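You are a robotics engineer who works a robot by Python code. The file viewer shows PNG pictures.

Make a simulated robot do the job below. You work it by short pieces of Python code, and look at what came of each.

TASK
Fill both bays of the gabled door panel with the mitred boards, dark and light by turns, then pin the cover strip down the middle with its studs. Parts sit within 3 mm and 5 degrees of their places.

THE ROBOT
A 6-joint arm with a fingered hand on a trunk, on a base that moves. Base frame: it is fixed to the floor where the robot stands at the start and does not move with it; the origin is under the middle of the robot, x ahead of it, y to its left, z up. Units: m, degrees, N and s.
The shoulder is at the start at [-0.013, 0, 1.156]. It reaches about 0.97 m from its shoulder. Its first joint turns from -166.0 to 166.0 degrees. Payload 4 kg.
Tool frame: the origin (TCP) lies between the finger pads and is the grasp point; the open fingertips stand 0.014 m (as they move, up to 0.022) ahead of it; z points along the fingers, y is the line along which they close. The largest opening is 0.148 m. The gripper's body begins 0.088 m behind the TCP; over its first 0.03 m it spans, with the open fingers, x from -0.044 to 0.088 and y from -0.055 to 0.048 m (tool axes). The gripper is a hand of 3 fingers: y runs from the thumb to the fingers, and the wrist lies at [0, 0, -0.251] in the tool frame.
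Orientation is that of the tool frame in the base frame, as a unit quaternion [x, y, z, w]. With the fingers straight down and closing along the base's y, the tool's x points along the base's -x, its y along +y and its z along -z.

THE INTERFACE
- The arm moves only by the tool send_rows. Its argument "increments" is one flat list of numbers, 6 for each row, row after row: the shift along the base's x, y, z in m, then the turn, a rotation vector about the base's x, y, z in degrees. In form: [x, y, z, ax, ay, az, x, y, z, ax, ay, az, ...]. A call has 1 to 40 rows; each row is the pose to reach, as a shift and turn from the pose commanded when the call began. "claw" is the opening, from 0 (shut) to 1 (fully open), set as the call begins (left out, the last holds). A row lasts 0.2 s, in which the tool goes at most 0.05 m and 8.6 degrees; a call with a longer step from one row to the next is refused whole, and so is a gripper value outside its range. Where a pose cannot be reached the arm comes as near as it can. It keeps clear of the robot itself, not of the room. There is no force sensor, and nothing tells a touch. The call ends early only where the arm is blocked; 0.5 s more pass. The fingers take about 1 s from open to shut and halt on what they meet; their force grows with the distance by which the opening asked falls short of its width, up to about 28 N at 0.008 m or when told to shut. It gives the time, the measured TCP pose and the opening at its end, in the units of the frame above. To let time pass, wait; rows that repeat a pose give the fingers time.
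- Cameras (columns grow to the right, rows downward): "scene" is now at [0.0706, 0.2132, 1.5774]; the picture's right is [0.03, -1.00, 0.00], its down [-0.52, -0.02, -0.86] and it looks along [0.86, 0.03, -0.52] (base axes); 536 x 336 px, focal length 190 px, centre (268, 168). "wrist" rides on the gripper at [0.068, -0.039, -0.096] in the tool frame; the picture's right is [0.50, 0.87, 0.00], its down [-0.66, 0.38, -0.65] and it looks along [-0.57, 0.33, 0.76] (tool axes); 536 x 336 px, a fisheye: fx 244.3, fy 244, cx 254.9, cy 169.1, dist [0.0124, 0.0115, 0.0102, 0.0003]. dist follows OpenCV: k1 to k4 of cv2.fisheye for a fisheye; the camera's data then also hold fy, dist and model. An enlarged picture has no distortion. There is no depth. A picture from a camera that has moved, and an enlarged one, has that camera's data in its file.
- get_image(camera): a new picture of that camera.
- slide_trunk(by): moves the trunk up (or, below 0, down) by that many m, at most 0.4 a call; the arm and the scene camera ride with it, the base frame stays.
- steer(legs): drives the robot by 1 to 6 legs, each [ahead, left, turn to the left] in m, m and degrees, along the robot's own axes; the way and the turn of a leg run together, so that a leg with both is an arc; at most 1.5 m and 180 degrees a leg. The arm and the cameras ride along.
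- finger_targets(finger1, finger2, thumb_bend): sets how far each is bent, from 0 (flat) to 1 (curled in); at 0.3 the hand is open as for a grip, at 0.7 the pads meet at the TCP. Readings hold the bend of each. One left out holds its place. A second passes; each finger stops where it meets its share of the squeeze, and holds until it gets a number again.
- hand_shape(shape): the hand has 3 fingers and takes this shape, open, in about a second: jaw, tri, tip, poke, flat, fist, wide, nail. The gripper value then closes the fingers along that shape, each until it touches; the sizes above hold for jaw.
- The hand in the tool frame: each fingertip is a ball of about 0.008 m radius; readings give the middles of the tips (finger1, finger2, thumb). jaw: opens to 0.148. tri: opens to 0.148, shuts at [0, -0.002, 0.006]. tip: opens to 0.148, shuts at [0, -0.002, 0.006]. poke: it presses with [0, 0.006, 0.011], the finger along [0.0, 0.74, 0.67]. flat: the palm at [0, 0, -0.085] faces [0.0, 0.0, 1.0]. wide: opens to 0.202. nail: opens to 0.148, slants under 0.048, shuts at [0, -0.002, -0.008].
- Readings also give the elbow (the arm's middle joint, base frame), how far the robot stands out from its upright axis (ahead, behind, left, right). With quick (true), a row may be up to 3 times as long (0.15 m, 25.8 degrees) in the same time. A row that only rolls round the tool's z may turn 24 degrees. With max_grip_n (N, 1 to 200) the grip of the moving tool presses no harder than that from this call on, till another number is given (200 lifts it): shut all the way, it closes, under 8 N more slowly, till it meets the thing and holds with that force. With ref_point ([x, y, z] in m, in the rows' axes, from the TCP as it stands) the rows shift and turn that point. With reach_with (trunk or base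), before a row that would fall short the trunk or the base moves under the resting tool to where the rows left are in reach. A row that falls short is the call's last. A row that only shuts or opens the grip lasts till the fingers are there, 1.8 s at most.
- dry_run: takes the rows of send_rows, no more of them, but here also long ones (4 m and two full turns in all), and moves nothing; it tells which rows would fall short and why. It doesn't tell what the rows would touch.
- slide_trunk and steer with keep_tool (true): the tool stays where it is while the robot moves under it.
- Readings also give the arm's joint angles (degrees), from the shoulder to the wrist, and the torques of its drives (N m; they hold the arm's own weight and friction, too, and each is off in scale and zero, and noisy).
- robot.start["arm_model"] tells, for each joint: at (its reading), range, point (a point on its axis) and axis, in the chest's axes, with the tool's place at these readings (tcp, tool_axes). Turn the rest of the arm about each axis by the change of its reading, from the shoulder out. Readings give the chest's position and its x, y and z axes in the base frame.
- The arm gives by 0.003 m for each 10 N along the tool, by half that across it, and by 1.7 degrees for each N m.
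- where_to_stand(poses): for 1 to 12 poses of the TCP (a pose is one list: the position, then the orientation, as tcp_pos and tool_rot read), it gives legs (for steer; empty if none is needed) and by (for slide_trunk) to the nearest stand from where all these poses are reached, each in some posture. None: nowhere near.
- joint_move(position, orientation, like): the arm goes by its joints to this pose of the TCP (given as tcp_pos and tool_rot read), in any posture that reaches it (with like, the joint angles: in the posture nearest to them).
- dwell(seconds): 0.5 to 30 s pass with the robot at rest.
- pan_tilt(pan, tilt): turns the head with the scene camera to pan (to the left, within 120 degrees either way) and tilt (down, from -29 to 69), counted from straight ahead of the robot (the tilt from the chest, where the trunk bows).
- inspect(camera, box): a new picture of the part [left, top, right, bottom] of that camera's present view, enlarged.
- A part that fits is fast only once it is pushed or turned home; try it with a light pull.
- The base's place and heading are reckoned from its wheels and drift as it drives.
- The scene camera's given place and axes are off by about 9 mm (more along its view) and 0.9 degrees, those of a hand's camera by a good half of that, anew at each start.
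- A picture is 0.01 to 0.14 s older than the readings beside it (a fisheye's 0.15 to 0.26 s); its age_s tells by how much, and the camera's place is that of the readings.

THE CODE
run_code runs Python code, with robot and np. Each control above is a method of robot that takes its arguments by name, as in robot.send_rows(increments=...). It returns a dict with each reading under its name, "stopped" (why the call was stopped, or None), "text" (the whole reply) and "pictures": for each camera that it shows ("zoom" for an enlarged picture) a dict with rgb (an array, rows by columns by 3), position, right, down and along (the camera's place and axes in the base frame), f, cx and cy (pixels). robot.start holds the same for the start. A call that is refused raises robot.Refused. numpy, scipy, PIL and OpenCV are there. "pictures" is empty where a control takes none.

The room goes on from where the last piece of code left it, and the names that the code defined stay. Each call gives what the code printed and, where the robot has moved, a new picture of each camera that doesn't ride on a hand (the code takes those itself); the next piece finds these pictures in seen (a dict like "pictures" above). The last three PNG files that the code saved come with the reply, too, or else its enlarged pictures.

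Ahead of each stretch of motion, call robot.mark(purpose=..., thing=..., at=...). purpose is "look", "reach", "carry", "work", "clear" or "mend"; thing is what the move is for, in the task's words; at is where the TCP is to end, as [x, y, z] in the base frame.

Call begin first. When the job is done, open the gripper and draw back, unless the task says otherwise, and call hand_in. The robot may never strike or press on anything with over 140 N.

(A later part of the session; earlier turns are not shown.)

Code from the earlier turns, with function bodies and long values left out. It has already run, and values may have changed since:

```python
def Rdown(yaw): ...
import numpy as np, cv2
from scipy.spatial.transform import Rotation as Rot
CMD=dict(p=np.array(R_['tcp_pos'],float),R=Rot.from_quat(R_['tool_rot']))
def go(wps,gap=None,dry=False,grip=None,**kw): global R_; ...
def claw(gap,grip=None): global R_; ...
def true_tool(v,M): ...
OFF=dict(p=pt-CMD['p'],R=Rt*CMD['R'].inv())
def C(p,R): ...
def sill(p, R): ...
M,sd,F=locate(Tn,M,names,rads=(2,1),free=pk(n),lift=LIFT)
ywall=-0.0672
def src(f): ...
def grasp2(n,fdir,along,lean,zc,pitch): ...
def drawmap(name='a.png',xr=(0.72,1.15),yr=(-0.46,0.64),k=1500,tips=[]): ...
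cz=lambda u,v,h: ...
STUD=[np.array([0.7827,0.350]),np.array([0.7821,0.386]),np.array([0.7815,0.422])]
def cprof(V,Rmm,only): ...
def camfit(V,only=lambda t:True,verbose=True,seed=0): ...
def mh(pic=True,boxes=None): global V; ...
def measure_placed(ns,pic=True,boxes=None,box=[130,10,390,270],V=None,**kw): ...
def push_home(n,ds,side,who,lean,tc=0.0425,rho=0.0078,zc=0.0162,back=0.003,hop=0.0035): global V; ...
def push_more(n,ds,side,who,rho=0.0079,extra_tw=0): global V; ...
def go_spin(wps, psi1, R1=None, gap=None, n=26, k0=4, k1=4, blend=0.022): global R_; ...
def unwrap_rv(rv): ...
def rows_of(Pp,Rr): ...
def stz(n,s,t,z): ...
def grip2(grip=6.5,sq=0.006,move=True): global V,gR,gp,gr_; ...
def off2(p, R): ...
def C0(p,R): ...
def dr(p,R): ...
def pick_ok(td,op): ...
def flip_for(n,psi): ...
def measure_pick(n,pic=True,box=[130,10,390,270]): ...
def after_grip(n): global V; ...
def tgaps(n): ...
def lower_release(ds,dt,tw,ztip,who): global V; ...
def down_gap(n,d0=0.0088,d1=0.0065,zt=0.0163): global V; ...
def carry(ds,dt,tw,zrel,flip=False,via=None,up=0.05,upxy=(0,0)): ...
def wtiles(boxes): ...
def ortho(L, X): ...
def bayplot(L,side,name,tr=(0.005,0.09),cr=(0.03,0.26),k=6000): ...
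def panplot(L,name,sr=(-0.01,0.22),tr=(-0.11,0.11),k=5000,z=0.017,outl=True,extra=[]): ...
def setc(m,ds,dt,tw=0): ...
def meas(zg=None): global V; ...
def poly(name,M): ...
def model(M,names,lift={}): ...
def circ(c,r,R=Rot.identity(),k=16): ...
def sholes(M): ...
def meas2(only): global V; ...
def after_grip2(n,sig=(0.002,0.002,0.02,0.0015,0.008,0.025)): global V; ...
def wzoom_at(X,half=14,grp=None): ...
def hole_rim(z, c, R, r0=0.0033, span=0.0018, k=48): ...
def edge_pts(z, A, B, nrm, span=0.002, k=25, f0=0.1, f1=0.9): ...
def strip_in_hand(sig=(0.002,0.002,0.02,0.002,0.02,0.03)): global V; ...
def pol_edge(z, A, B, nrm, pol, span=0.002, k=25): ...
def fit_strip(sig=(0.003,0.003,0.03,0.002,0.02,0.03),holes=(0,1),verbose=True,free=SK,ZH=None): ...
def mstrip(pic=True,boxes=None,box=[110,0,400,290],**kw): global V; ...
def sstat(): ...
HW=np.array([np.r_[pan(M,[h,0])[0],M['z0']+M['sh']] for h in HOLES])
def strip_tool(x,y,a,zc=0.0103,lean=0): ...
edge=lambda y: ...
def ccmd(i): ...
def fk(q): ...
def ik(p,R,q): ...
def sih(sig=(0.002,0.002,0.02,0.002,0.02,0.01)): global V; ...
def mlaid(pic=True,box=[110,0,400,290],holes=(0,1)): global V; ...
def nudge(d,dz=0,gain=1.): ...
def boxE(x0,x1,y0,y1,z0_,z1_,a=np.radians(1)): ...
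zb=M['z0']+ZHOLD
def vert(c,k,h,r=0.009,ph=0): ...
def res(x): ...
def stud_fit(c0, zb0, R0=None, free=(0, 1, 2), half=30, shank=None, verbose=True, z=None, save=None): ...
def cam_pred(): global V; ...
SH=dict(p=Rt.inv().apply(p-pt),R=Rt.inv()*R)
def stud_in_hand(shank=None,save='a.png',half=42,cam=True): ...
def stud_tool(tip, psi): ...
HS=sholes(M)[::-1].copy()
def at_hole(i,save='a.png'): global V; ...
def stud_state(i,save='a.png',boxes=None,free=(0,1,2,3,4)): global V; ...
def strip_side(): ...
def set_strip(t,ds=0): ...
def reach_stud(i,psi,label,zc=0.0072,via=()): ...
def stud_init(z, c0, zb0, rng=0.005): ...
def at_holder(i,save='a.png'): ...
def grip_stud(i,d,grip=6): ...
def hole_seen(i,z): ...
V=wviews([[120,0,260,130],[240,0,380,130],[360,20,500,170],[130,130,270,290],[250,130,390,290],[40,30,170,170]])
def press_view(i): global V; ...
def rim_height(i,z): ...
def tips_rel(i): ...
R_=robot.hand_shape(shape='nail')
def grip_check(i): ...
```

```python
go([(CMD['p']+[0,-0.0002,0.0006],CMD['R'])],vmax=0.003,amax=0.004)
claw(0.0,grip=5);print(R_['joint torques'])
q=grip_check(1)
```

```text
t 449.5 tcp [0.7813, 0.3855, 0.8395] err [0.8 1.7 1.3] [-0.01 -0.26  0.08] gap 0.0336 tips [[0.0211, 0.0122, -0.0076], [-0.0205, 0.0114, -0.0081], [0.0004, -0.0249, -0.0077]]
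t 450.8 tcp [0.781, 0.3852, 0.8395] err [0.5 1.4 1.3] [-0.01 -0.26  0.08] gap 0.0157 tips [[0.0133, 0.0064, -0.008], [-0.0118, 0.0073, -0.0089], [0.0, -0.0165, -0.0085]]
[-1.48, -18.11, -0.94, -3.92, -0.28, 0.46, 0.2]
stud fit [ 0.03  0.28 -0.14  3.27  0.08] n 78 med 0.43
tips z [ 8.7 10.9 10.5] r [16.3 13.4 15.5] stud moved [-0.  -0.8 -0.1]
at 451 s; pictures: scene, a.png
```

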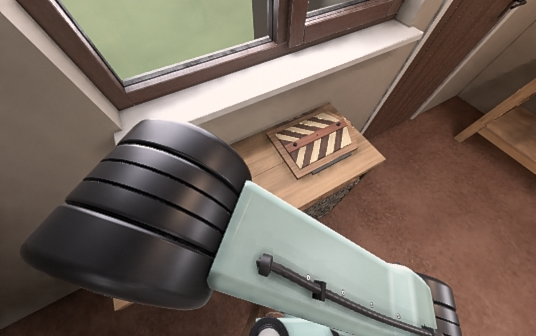

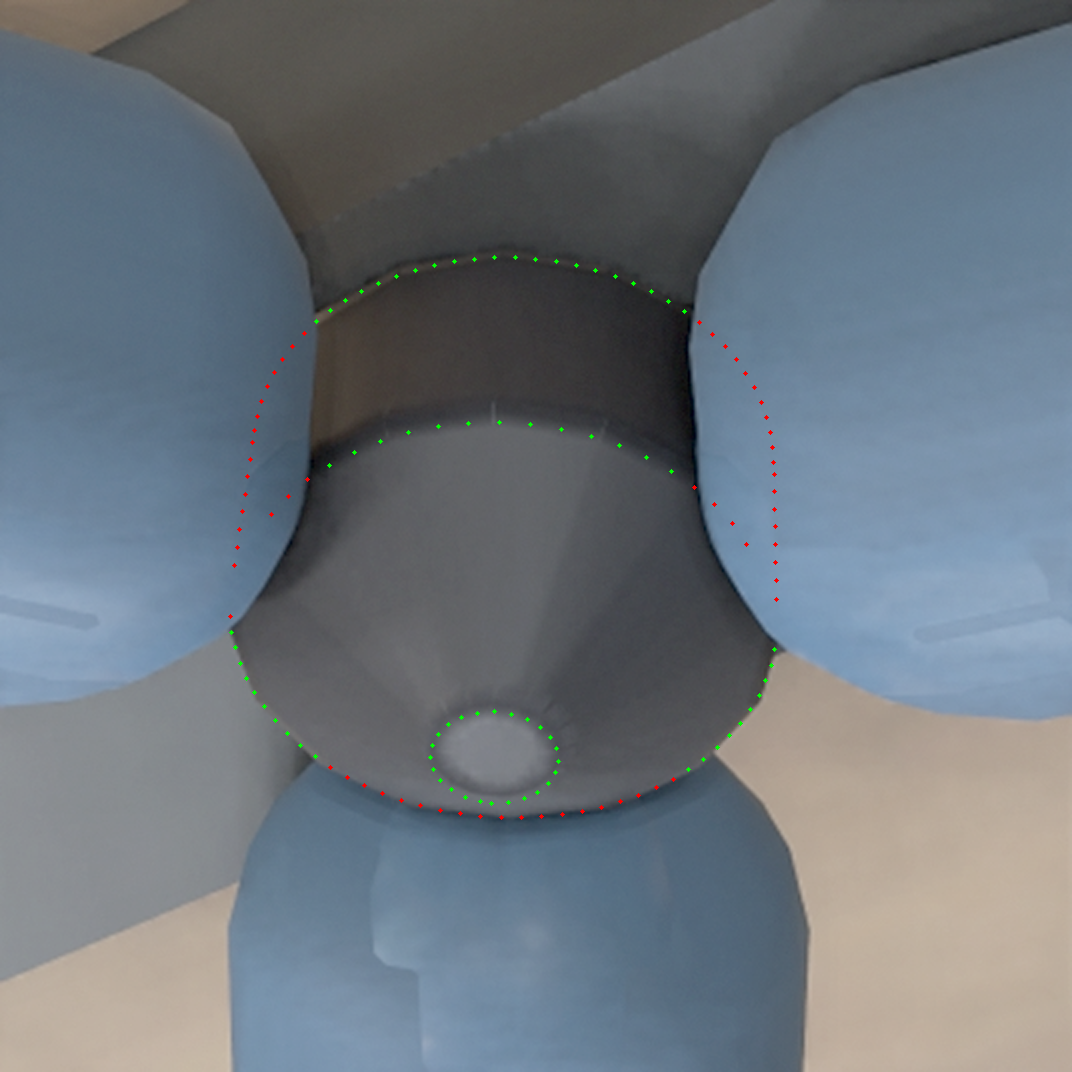

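```python
robot.mark(purpose="carry",thing="third stud",at=list(map(float,HS[1]+[0,0,0.02])))
go([(CMD['p']+[0.0,-0.0002,0.013],CMD['R'])],vmax=0.006,amax=0.006);print(R_['joint torques'])
p,R,z=stud_in_hand();print('underside over holder',(p[2]-zb)*1e3)
```

```text
t 451.9 tcp [0.7804, 0.3848, 0.852] err [-0.1  1.2  0.8] [ 0.03 -0.41  0.08] gap 0.0158 tips [[0.0133, 0.0064, -0.008], [-0.0129, 0.0066, -0.009], [0.0001, -0.0171, -0.0091]]
[-1.9, -17.9, -1.13, -4.4, -0.08, 0.28, 0.07]
stud fit [-0.41 -0.45  0.84 -0.02 -0.55] n 75 med 0.48
in hand [-0.9  -1.34  0.76] axis [-0.61 -3.24] tips z [ 7.8 10.1 10.3] r [16.7 14.2 15.5]
underside over holder 13.697599210418465
at 452 s; pictures: scene, a.png
```

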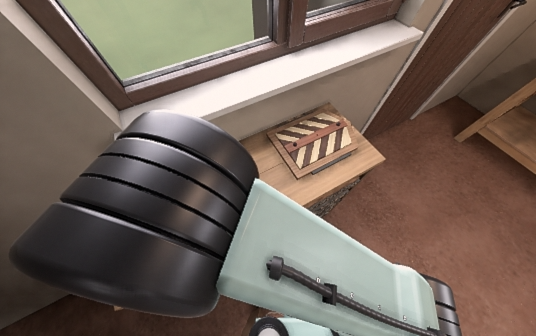

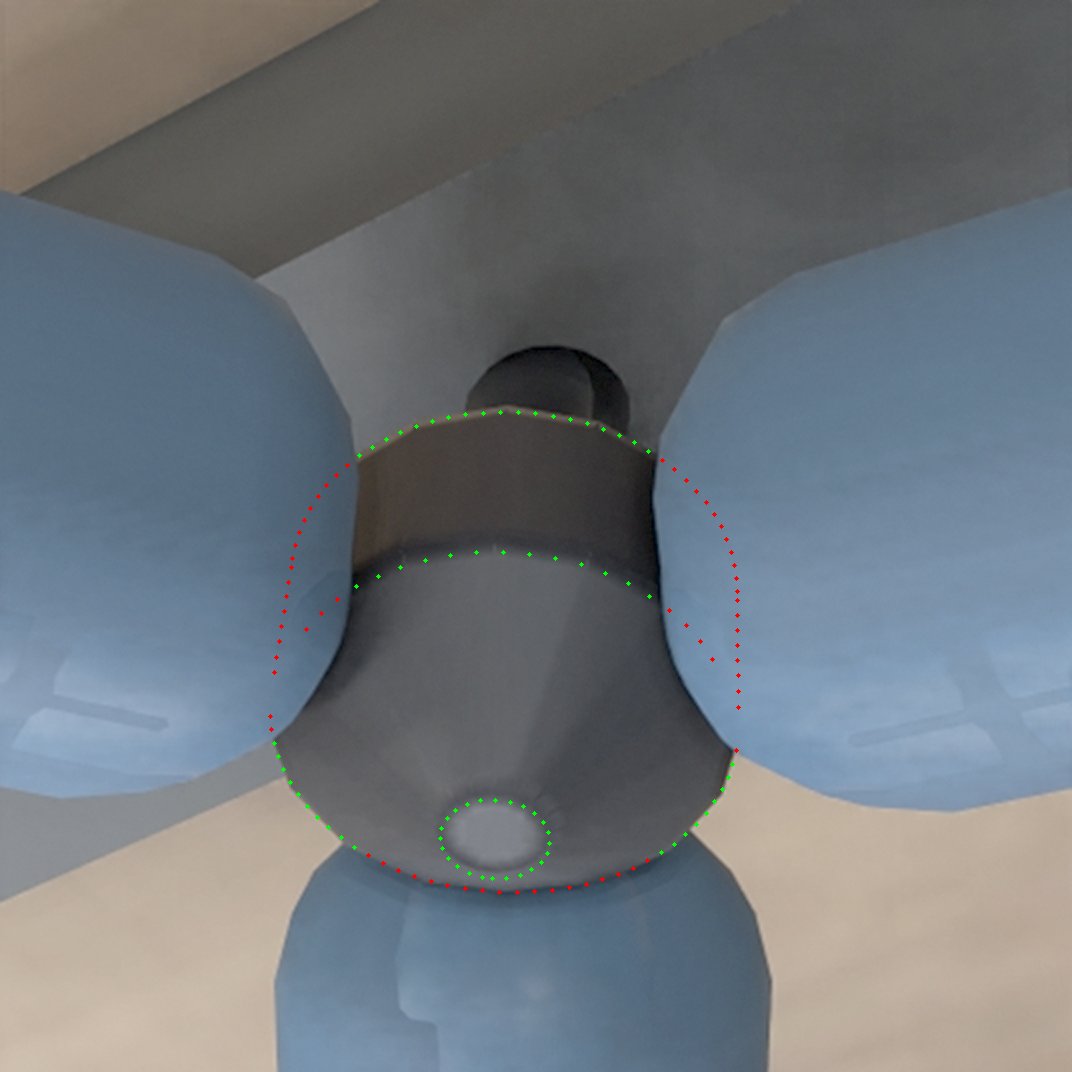

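```python
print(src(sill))
ph,Rh=stud_tool(HS[1]+[0,0,0.005],-59);print(ph,Rh.apply([0,0,1]))
try: print(sill(ph,Rh))
except Exception as ex: print(ex)
o=np.array([0.0009,0.0009,0.0012])
wps=[(CMD['p']+[0,0,0.03],CMD['R']),(np.r_[CMD['p'][:2]+[0.03,-0.09],0.915],CMD['R']),(ph-o+[-0.008,0.025,0.035],Rh),(ph-o,Rh)]
go(wps,dry=True,vmax=0.04,amax=0.012,blend=0.02)
```

```text
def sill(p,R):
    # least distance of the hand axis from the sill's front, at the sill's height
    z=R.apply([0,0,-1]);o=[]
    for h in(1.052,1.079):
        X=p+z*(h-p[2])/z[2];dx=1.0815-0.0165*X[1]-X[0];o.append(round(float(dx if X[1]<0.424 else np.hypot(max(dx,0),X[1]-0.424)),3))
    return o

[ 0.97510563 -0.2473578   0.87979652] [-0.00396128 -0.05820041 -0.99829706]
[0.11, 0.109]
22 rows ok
at 452 s; pictures: scene
```

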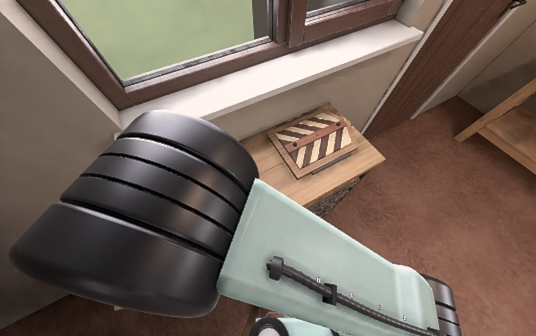

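```python
robot.mark(purpose="carry",thing="third stud to the middle hole",at=list(map(float,ph)))
go(wps,vmax=0.04,amax=0.012,blend=0.02);print(R_['joint torques'])
OFF['p']=o;OFF['R']=Rot.identity()
p,R,z,tip=at_hole(1);print('rel stile hole',((tip-HW[1])*1e3).round(2));t=strip_side()
```

```text
t 456.7 tcp [0.9765, -0.2465, 0.8786] err [2.3 1.8 0. ] [ 0.21 -0.17  0.03] gap 0.0154 tips [[0.0118, 0.007, -0.0071], [-0.013, 0.007, -0.0083], [0.0, -0.0162, -0.0087]]
[-0.17, -21.61, -1.07, -5.22, -0.26, 0.13, 0.18]
camfit pts 944 score 0.448 -> 0.693 [-0.02  0.09 -0.16  0.18  0.01  0.06]
true [ 0.9749 -0.2463  0.8792] off [0.7 1.9 0.6] [ 0.31 -0.18  0.11]
stud fit [ 0.55 -0.66 -0.37 -1.76  0.36] n 69 med 0.3
in hand [-1.74 -1.2   1.17] axis [0.18 1.46] tips z [ 7.8  9.6 10. ] r [16.1 13.8 15. ]
point rel strip hole (model) [ 0.31 -0.08  3.98]
rel stile hole [-0.39 -0.1  13.42]
strip t at holes [-0.77 -0.87 -0.96] n 51 med 0.26
at 457 s; pictures: scene, a.png
```

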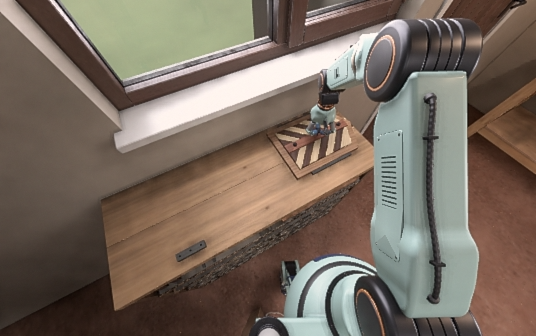

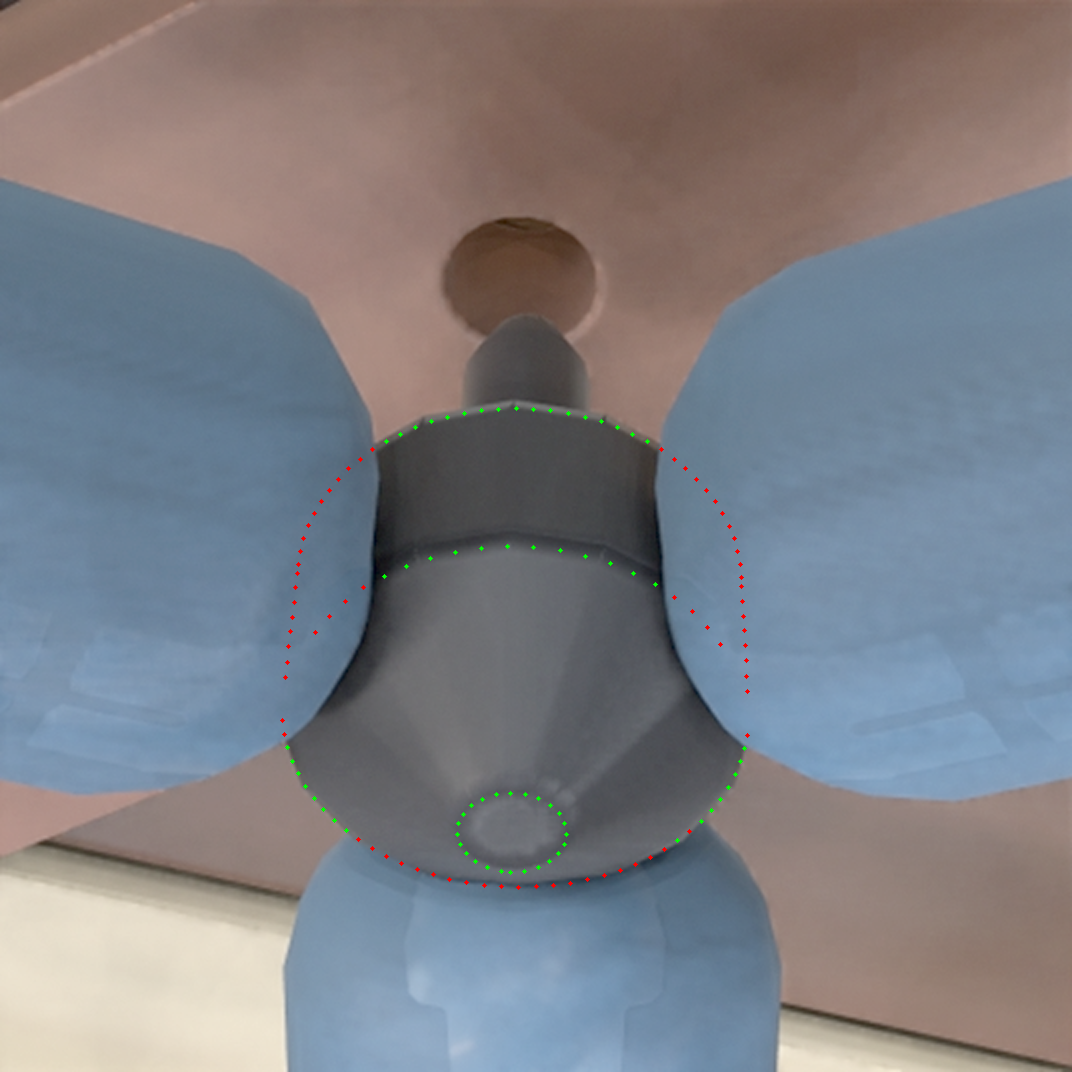

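```python
tgt=CMD['p']+[0.0002,0,-0.011]
robot.mark(purpose="work",thing="third stud into the middle hole",at=list(map(float,tgt+[0,0,-0.008])))
go([(tgt,CMD['R'])],vmax=0.003,amax=0.003);print(R_['joint torques'])
p,R,z,tip=at_hole(1);print('rel stile hole',((tip-HW[1])*1e3).round(2))
```

```text
t 457.9 tcp [0.975, -0.2474, 0.8685] err [0.6 0.9 0.9] [ 0.21 -0.17  0.03] gap 0.0155 tips [[0.0127, 0.0066, -0.0077], [-0.0113, 0.0058, -0.0094], [0.0, -0.0162, -0.0087]]
[-0.18, -21.81, -1.57, -5.95, -0.23, 0.05, 0.15]
camfit pts 874 score 0.425 -> 0.773 [-0.37 -0.73  1.19  0.11 -0.12  0.03]
true [ 0.9751 -0.248   0.8693] off [0.7 0.2 1.7] [ 0.32 -0.22  0.12]
stud fit [ 0.    0.14 -0.04  0.57 -0.72] n 71 med 0.34
in hand [-1.61 -1.13  1.2 ] axis [-0.58  0.87] tips z [ 8.3 10.7 10.3] r [16.6 11.9 14.9]
point rel strip hole (model) [ 0.75 -1.44 -5.89]
rel stile hole [ 0.05 -1.45  3.55]
at 458 s; pictures: scene, a.png
```

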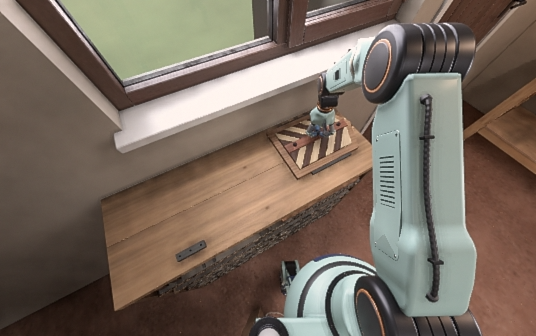

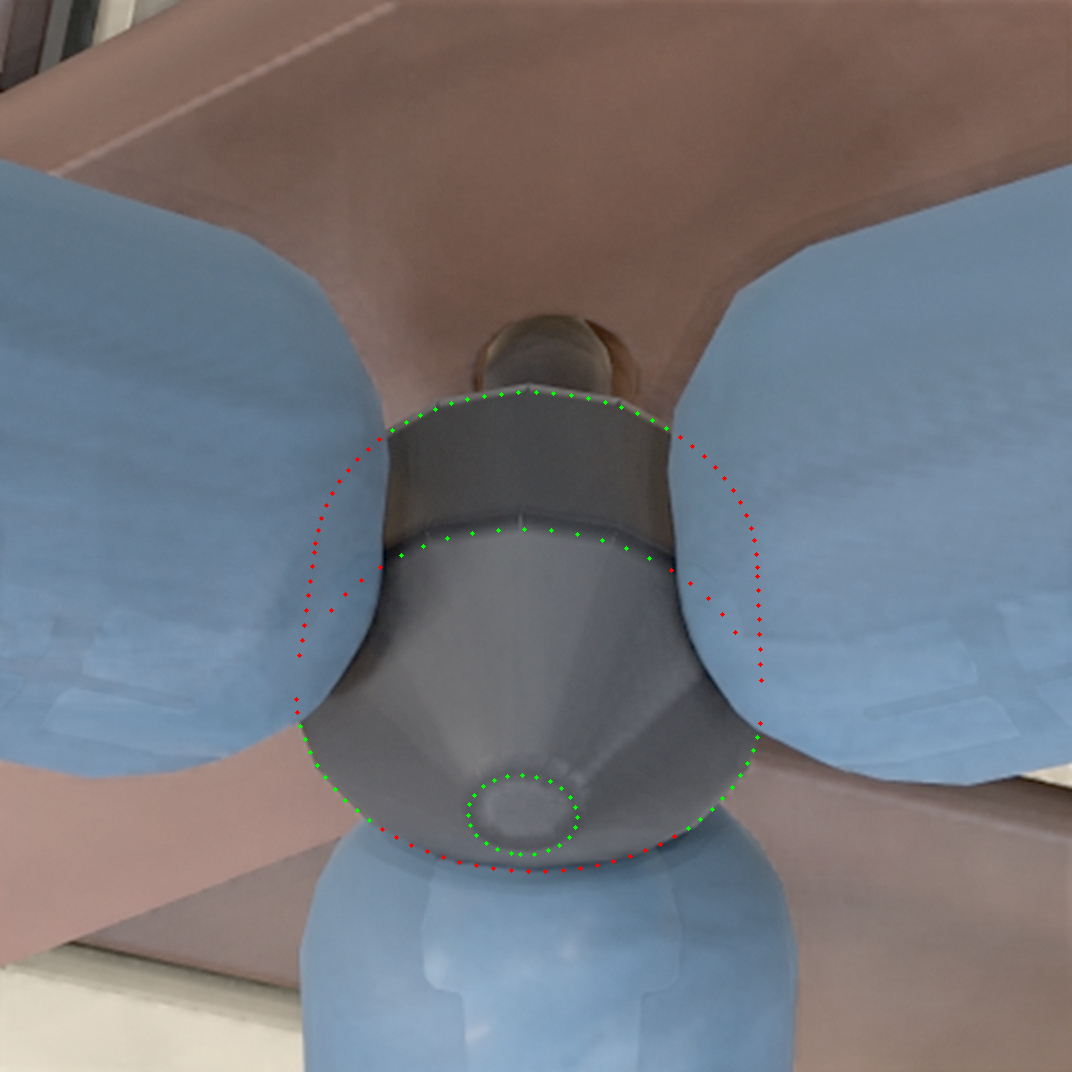

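```python
go([(CMD['p']+[-0.0001,0.0009,-0.002],CMD['R']),(CMD['p']+[-0.0001,0.0009,-0.0098],CMD['R'])],vmax=0.0025,amax=0.003,blend=0.001);print(R_['joint torques'])
p,R,z,tip=at_hole(1);print('rel stile hole',((tip-HW[1])*1e3).round(2),'underside over strip',round((p[2]-HS[1][2])*1e3,2))
```

```text
t 459.4 tcp [0.9752, -0.2474, 0.8595] err [ 0.9 -0.   1.7] [ 0.05 -0.21  0.03] gap 0.0155 tips [[0.0131, 0.0069, -0.0086], [-0.0113, 0.0058, -0.0094], [0.0, -0.0162, -0.0087]]
[0.05, -20.99, -1.41, -4.57, -0.23, 0.46, 0.13]
camfit pts 846 score 0.687 -> 0.768 [ 0.04 -0.29  0.34  0.09 -0.07  0.01]
true [ 0.9755 -0.2478  0.8588] off [ 1.2 -0.4  1. ] [ 0.23 -0.25  0.09]
stud fit [-0.12  0.14  0.18  0.41  0.17] n 68 med 0.37
in hand [-1.43 -1.17  1.02] axis [-0.44  0.55] tips z [ 8.9 10.5 10.1] r [17.  12.  14.9]
point rel strip hole (model) [  0.92  -0.95 -16.25]
rel stile hole [ 0.22 -0.96 -6.8 ] underside over strip 0.95
at 459 s; pictures: scene, a.png
```

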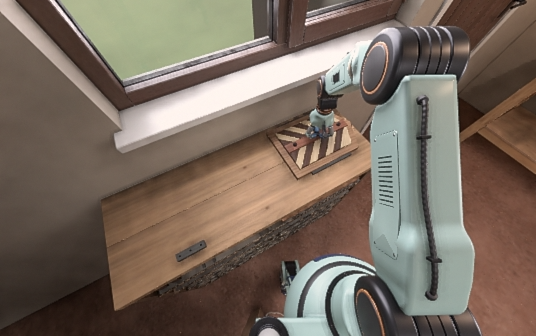

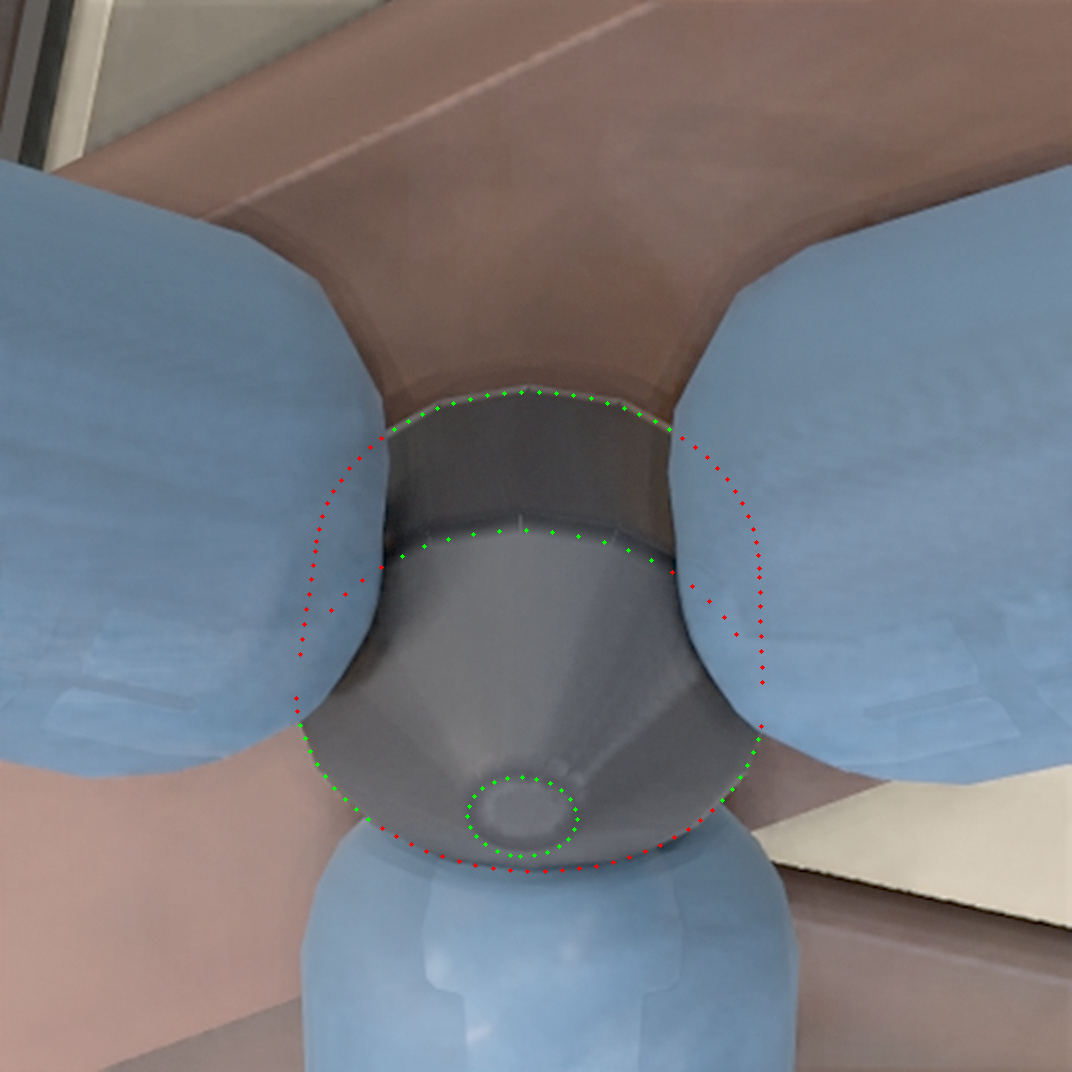

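```python
tgt=CMD['p']+[0,0.0002,-0.006]
robot.mark(purpose="work",thing="press the third stud home",at=list(map(float,HS[1]+[0,0,0.001])))
go([(tgt,CMD['R'])],gap=0.0,grip=10,vmax=0.002,amax=0.002);print(R_['joint torques'])
p,R,z=stud_state(1,free=(0,1,2));tips_rel(1);rim_height(1,z);
```

```text
t 460.6 tcp [0.9749, -0.2471, 0.8575] err [0.6 0.1 5.7] [ 0.15 -0.27  0.03] gap 0.0157 tips [[0.0114, 0.0057, -0.0093], [-0.0113, 0.0058, -0.0094], [0.0, -0.0162, -0.0087]]
[0.86, -16.9, -1.09, -3.43, -0.25, 0.43, 0.1]
camfit pts 803 score 0.325 -> 0.753 [ 0.9  -0.34  0.09  0.13  0.    0.02]
true [ 0.9758 -0.2471  0.8562] off [1.5 0.1 4.4] [ 0.3  -0.23  0.12]
stud fit [-0.16 -0.22 -0.63  0.    0.  ] n 61 med 0.36
stud 1 rel hole [-0.16 -0.22  0.37] height if on the hole axis 0.34
tips z [7.9 9.  8.4] r [15.  12.3 14.5] centre [-0.7  1.5  8.4]
rim height 0.75 view elev 49.8
at 461 s; pictures: scene, a.png
```

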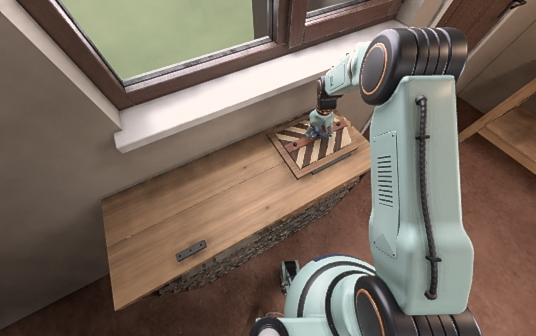

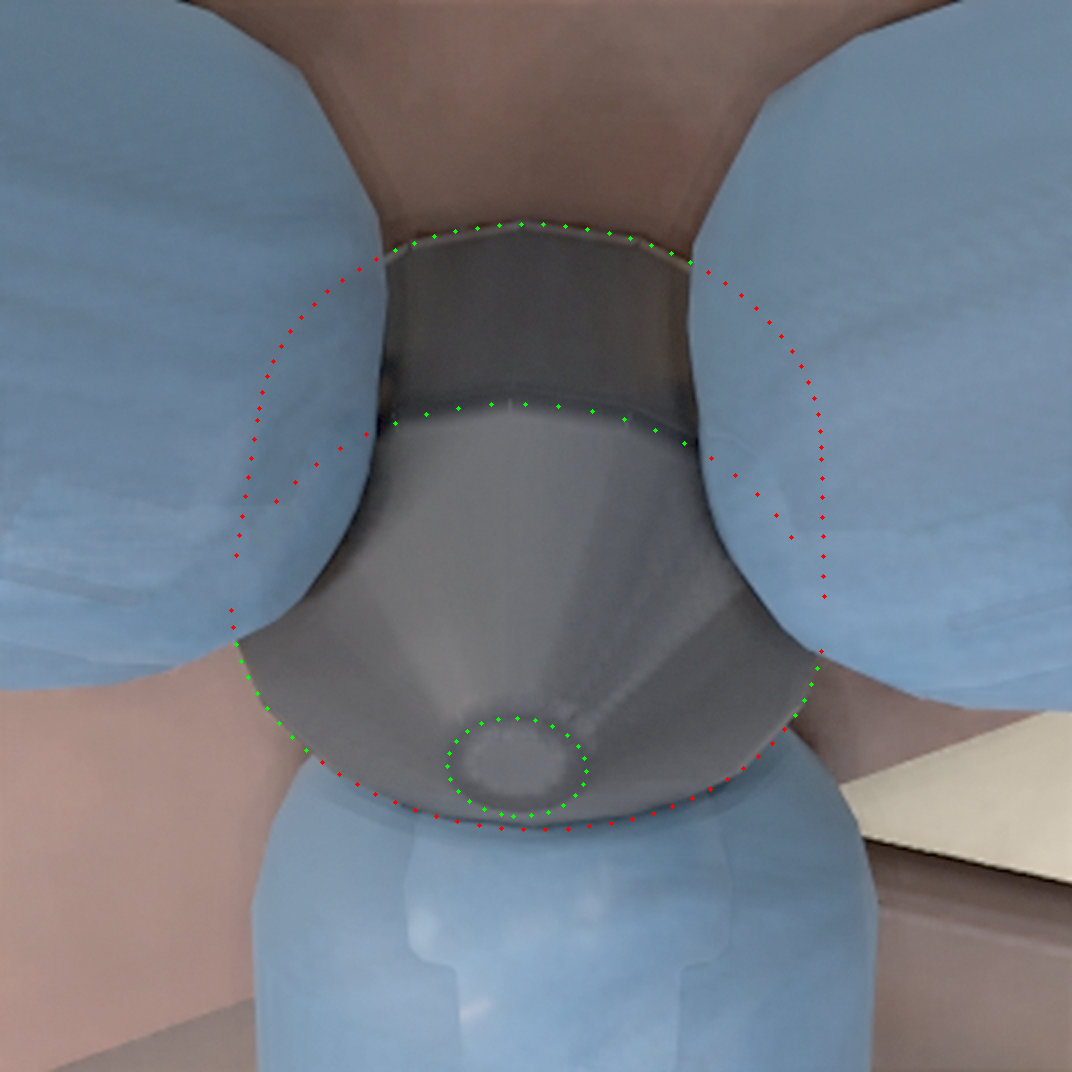

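```python
tgt=CMD['p']+[0,0,0.0072]
robot.mark(purpose="work",thing="light pull on the third stud",at=list(map(float,HS[1]+[0,0,0.003])))
go([(tgt,CMD['R'])],vmax=0.002,amax=0.002);print(R_['joint torques'])
p,R,z=stud_state(1,free=(0,1,2));tips_rel(1);rim_height(1,z);
```

```text
t 461.8 tcp [0.9754, -0.2463, 0.8579] err [ 1.1  0.9 -1.1] [ 0.37 -0.12  0.18] gap 0.0145 tips [[0.0124, 0.0057, -0.0079], [-0.0113, 0.0058, -0.0094], [0.0, -0.0162, -0.0087]]
[-0.23, -23.66, -1.43, -5.21, -0.34, 0.79, 0.13]
camfit pts 841 score 0.276 -> 0.759 [ 0.85 -1.73 -0.69  0.06 -0.03 -0.01]
true [ 0.9753 -0.2472  0.8573] off [ 1.  -0.  -1.7] [ 0.36 -0.1   0.08]
stud fit [-0.15 -0.19 -0.8   0.    0.  ] n 63 med 0.23
stud 1 rel hole [-0.15 -0.19  0.2 ] height if on the hole axis 0.17
tips z [ 7.6 10.1  9.5] r [15.7 11.9 15. ] centre [-1.3  1.6  9. ]
rim height 0.55 view elev 50.1
at 462 s; pictures: scene, a.png
```

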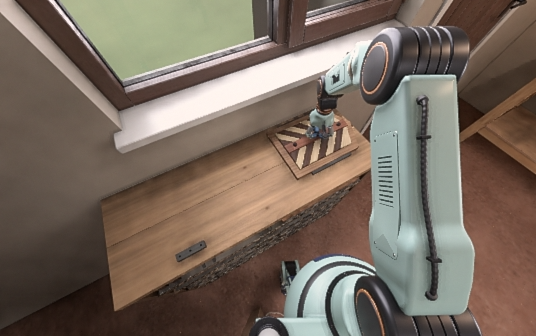

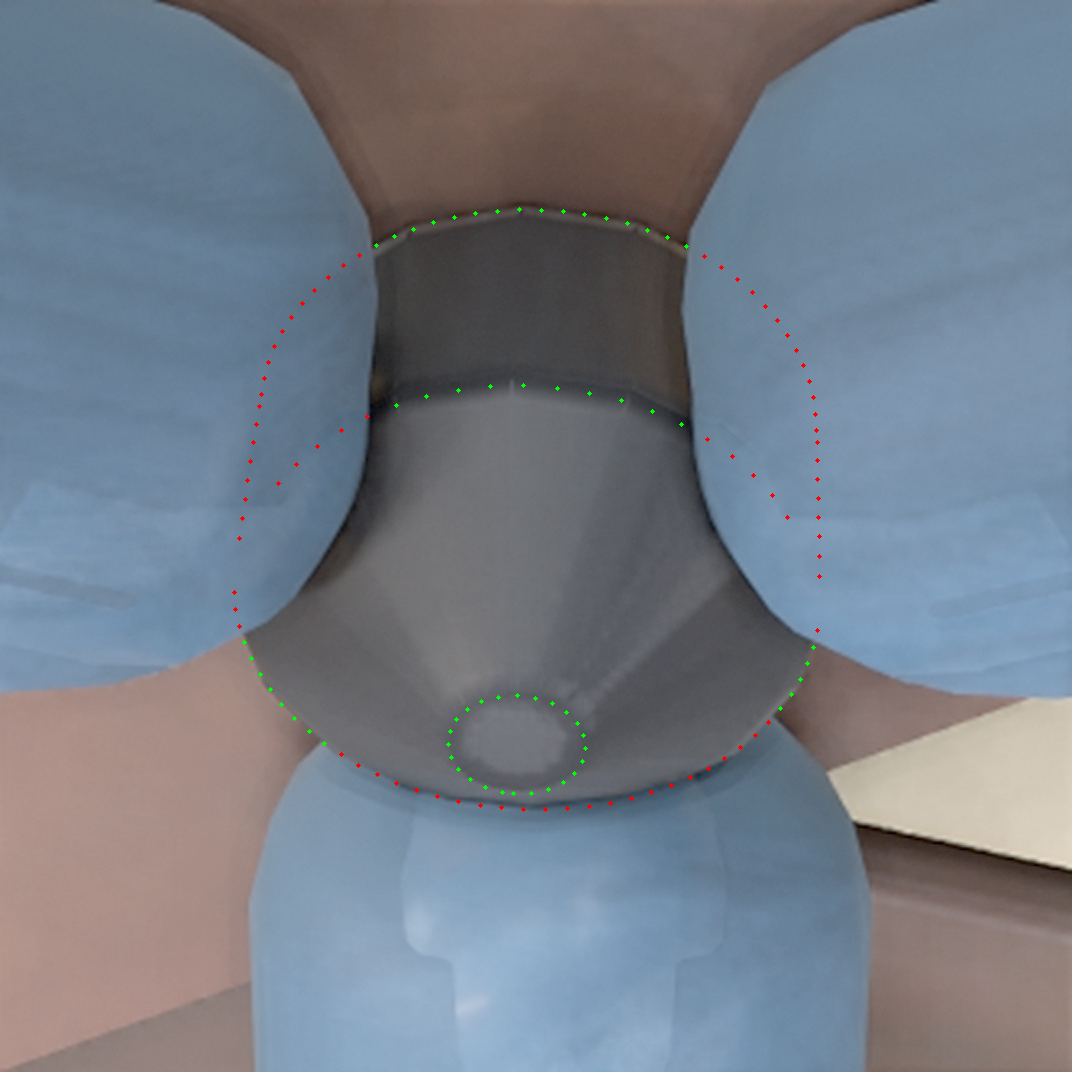

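```python
print('ywall',ywall)
Ru=Rdown(-59);o=np.array([0.0010,0.0003,0.0010])
tg=np.r_[HW[2][:2],HS[2][2]+0.0108-0.0082]
print(sill(tg,Ru))
wps=[(CMD['p']+[0,0,0.026],CMD['R']),(tg-o+[0,0,0.027],Ru),(tg-o,Ru)]
go(wps,dry=True,vmax=0.022,amax=0.01,blend=0.008)
robot.mark(purpose="clear",thing="third stud",at=list(map(float,CMD['p'])))
claw(0.032,grip=200)
robot.mark(purpose="reach",thing="first stud at the gable, to press it home",at=list(map(float,tg)))
go(wps,vmax=0.022,amax=0.01,blend=0.008);print(R_['joint torques'])
OFF['p']=o;OFF['R']=Rot.identity()
p,R,z=stud_state(2);tips_rel(2);rim_height(2,z);
```

```text
ywall -0.0672
[0.11, 0.11]
10 rows ok
t 462.9 tcp [0.9736, -0.2461, 0.8606] err [-0.7  1.1  1.6] [ 0.21 -0.17  0.03] gap 0.0316 tips [[0.0204, 0.0122, -0.0073], [-0.0206, 0.0117, -0.0077], [0.0, -0.0237, -0.0077]]
t 465.3 tcp [0.9754, -0.365, 0.86] err [-0.7 -0.6  1.5] [-0.21 -0.14  0.08] gap 0.0317 tips [[0.0204, 0.0122, -0.0073], [-0.0206, 0.0117, -0.0077], [0.0, -0.0237, -0.0077]]
[-0.39, -23.14, -0.9, -6.14, -0.22, 0.08, 0.17]
camfit pts 542 score 0.654 -> 0.746 [-0.27 -0.5  -0.82  0.13 -0.07 -0.02]
true [ 0.9765 -0.3641  0.8597] off [0.3 0.3 1.2] [ 0.02 -0.16  0.02]
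stud fit [ 0.46 -0.18 -0.58  0.05 -0.6 ] n 140 med 0.29
stud 2 rel hole [ 0.46 -0.18  0.42] height if on the hole axis 1.04
tips z [10.1 10.5 10.4] r [23.7 23.1 24.3] centre [-0.6 -0.1 10.3]
rim height 1.15 view elev 52.1
at 465 s; pictures: scene, a.png
```

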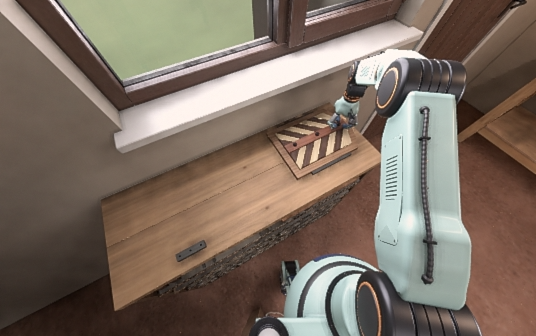

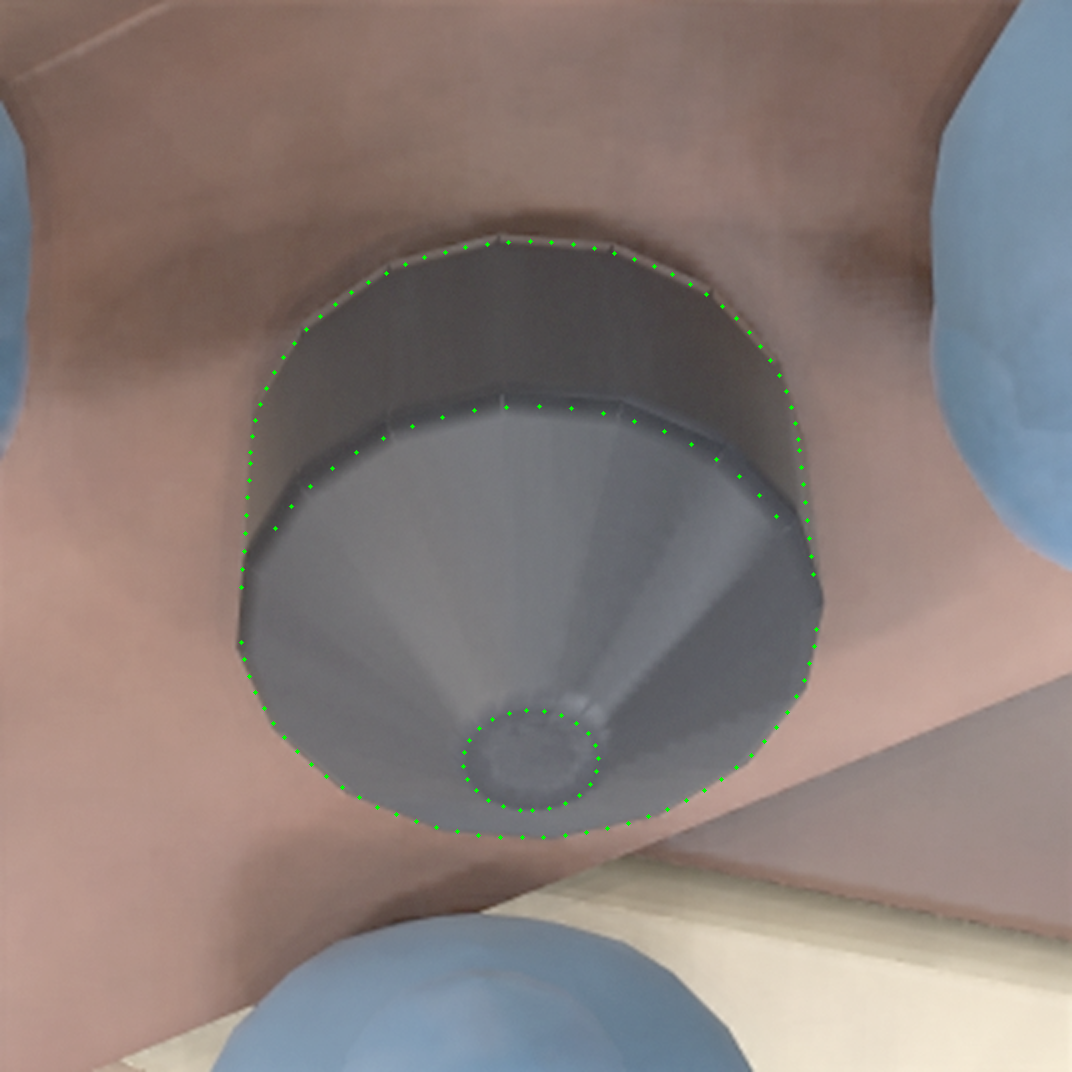

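```python
go([(CMD['p']+[0.0006,0,-0.0003],CMD['R'])],gap=0.0,grip=8,vmax=0.003,amax=0.004)
claw(0.0,grip=10);print(R_['joint torques'])
robot.mark(purpose="work",thing="press the first stud home",at=list(map(float,HS[2]+[0,0,0.001])))
go([(CMD['p']+[0,0,-0.0068],CMD['R'])],vmax=0.002,amax=0.002);print(R_['joint torques'])
p,R,z=stud_state(2,free=(0,1,2));tips_rel(2);rim_height(2,z);
```

```text
t 466.9 tcp [0.977, -0.3626, 0.8598] err [0.3 1.8 1.6] [-0.21 -0.14  0.08] gap 0.015 tips [[0.0132, 0.007, -0.0083], [-0.0133, 0.0068, -0.0095], [0.0, -0.0146, -0.0089]]
t 467.2 tcp [0.977, -0.3626, 0.8598] err [0.3 1.8 1.6] [-0.31 -0.09  0.08] gap 0.015 tips [[0.0132, 0.007, -0.0083], [-0.0133, 0.0068, -0.0095], [0.0, -0.0146, -0.0089]]
[1.29, -23.49, -0.96, -6.36, -0.45, -0.01, 0.09]
t 468.3 tcp [0.9772, -0.3631, 0.8569] err [0.5 1.3 5.5] [-0.27 -0.24  0.08] gap 0.0153 tips [[0.0129, 0.0074, -0.009], [-0.0118, 0.0068, -0.0091], [0.0006, -0.0139, -0.0097]]
[2.39, -18.05, -0.93, -4.47, -0.74, -0.15, 0.09]
camfit pts 494 score 0.373 -> 0.74 [-0.21 -1.09 -1.69  0.05 -0.02  0.03]
true [ 0.9775 -0.3631  0.8565] off [0.7 1.3 5.1] [-0.2  -0.2   0.03]
stud fit [ 0.6  -0.06 -1.49  0.    0.  ] n 64 med 0.32
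stud 2 rel hole [ 0.6  -0.06 -0.49] height if on the hole axis 0.2
tips z [8.5 8.8 9.3] r [15.9 13.4 13.2] centre [0.1 1.6 8.9]
rim height 0.65 view elev 51.1
at 468 s; pictures: scene, a.png
```

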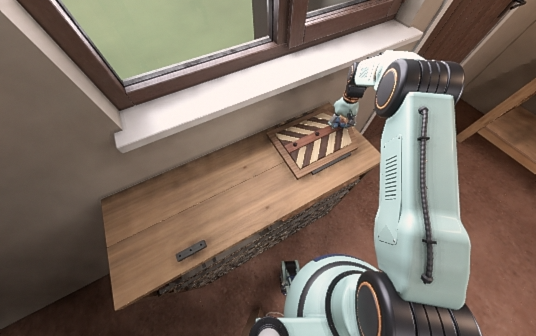

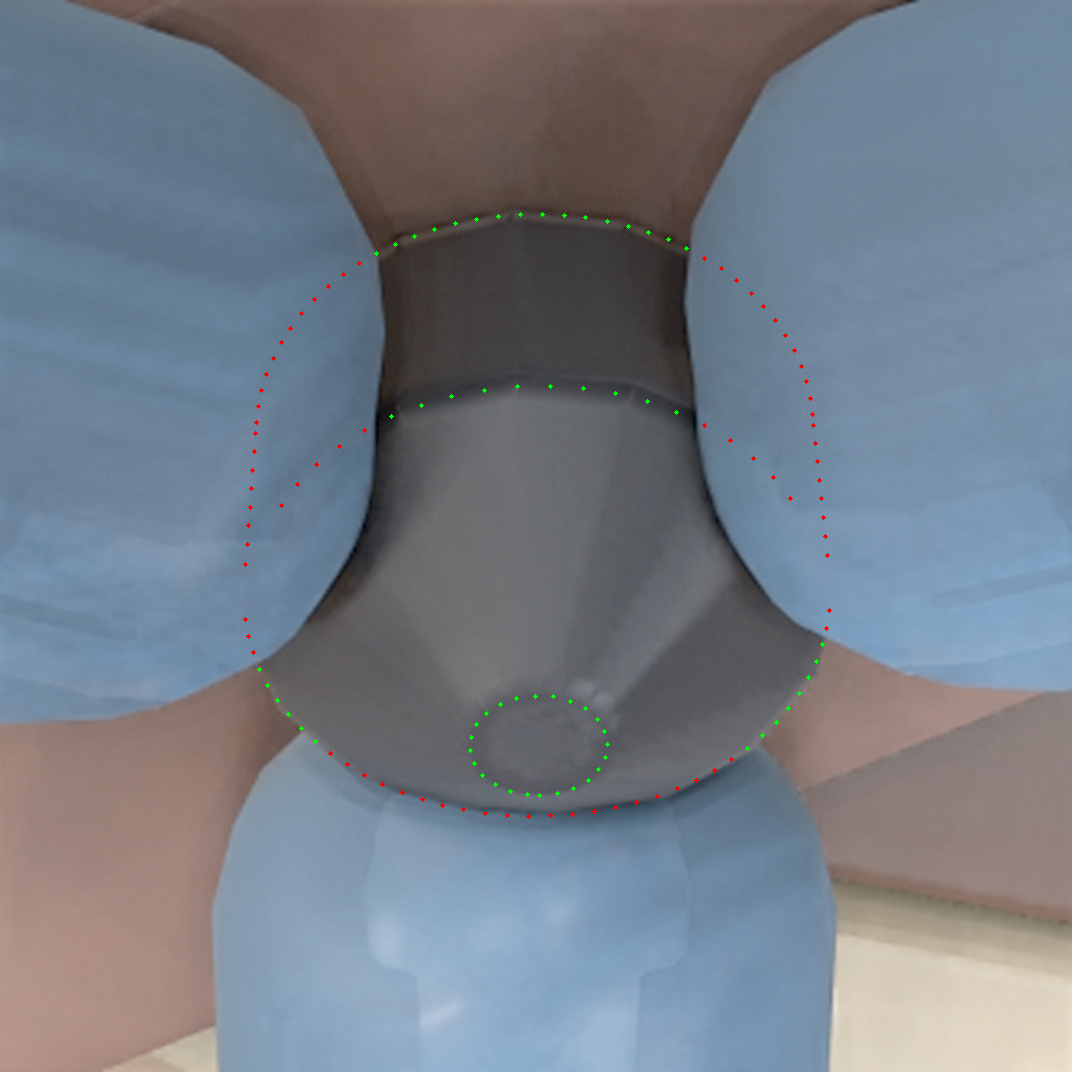

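```python
robot.mark(purpose="work",thing="light pull on the first stud",at=list(map(float,HS[2]+[0,0,0.003])))
go([(CMD['p']+[0,0,0.0072],CMD['R'])],vmax=0.002,amax=0.002);print(R_['joint torques'])
p,R,z=stud_state(2,free=(0,1,2));tips_rel(2);rim_height(2,z);
```

```text
t 469.6 tcp [0.9768, -0.363, 0.8597] err [0.1 1.4 1.1] [-0.31 -0.09  0.08] gap 0.0143 tips [[0.0133, 0.0074, -0.0081], [-0.0118, 0.0068, -0.0091], [0.0006, -0.0139, -0.0097]]
[2.23, -25.32, -1.19, -7.13, -0.64, -0.11, 0.07]
camfit pts 540 score 0.358 -> 0.723 [ 0.55  0.11  0.07  0.08 -0.1  -0.02]
true [ 0.9775 -0.3632  0.8582] off [ 0.7  1.2 -0.4] [-0.16 -0.06 -0.03]
stud fit [ 0.34  0.13 -1.45  0.    0.  ] n 63 med 0.35
stud 2 rel hole [ 0.34  0.13 -0.45] height if on the hole axis -0.14
tips z [ 9.3 10.4 11. ] r [16.1 13.5 13.2] centre [ 0.   1.6 10.2]
rim height 0.3 view elev 51.8
at 470 s; pictures: scene, a.png
```

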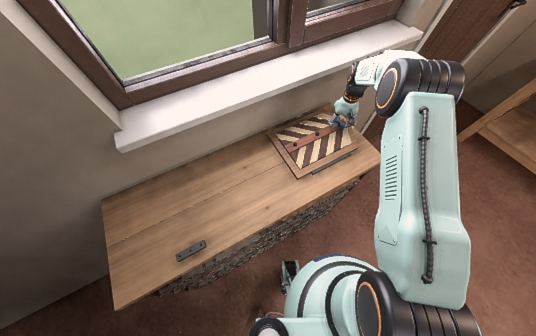

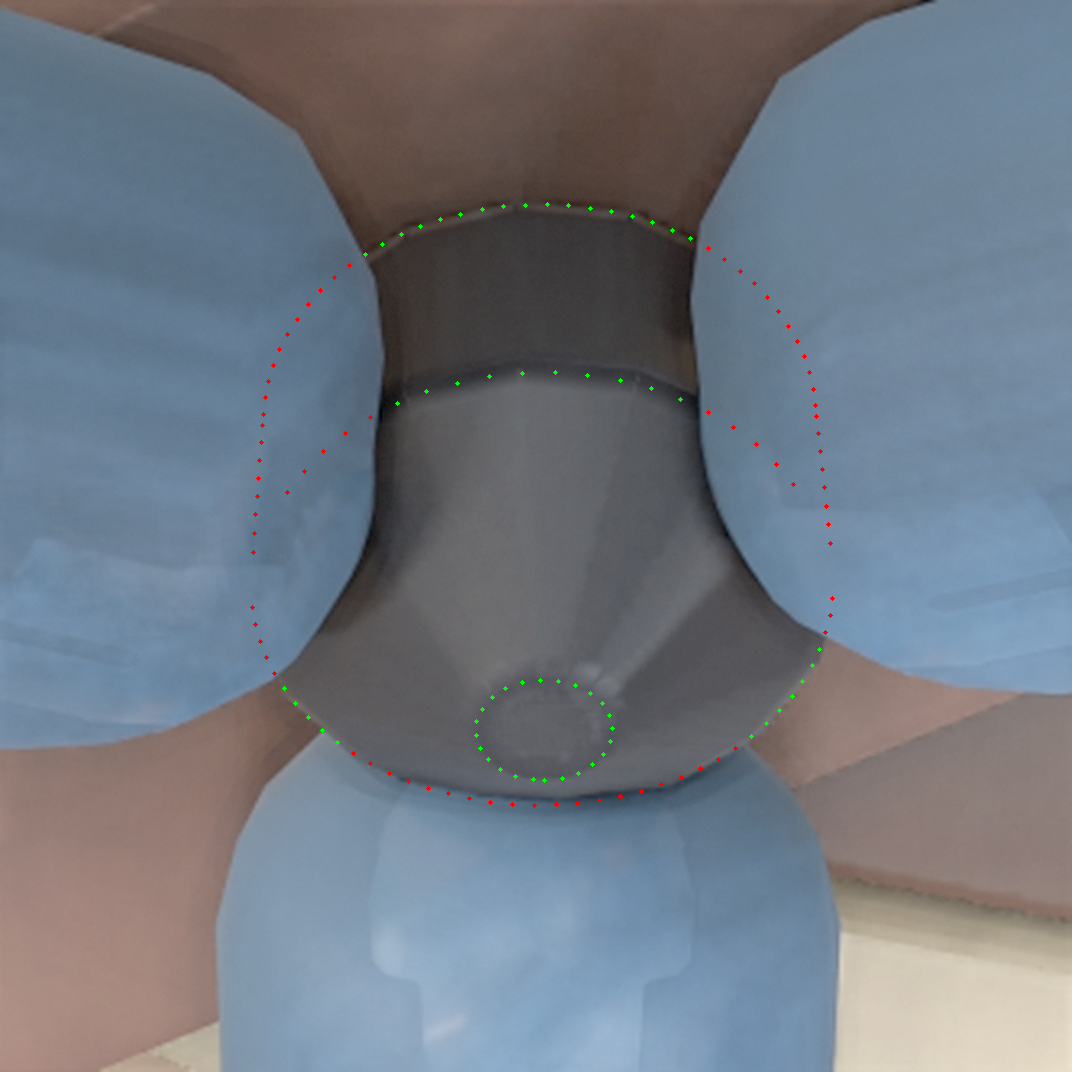

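```python
go([(CMD['p']+[-0.0007,-0.0010,0.0010],CMD['R'])],vmax=0.001,amax=0.002);print(R_['joint torques'])
p,R,z=stud_state(2,free=(0,1,2));tips_rel(2);rim_height(2,z);
```

```text
t 470.3 tcp [0.9767, -0.3631, 0.8597] err [0.7 2.3 0.1] [-0.16 -0.04  0.08] gap 0.0142 tips [[0.0133, 0.0074, -0.0081], [-0.0118, 0.0068, -0.0091], [0.0006, -0.0139, -0.0097]]
[3.45, -25.61, -0.91, -8.23, -1.04, -0.61, 0.11]
camfit pts 522 score 0.508 -> 0.764 [ 0.7   0.14  0.01  0.08 -0.08  0.  ]
true [ 0.9775 -0.3633  0.8582] off [ 1.5  2.1 -1.4] [-0.13  0.01  0.03]
stud fit [ 1.19 -0.36 -2.05  0.    0.  ] n 62 med 0.27
stud 2 rel hole [ 1.19 -0.36 -1.05] height if on the hole axis 0.51
tips z [ 9.4 10.4 11. ] r [16.  13.6 13.2] centre [ 0.1  1.4 10.3]
rim height 0.75 view elev 51.9
at 470 s; pictures: scene, a.png
```

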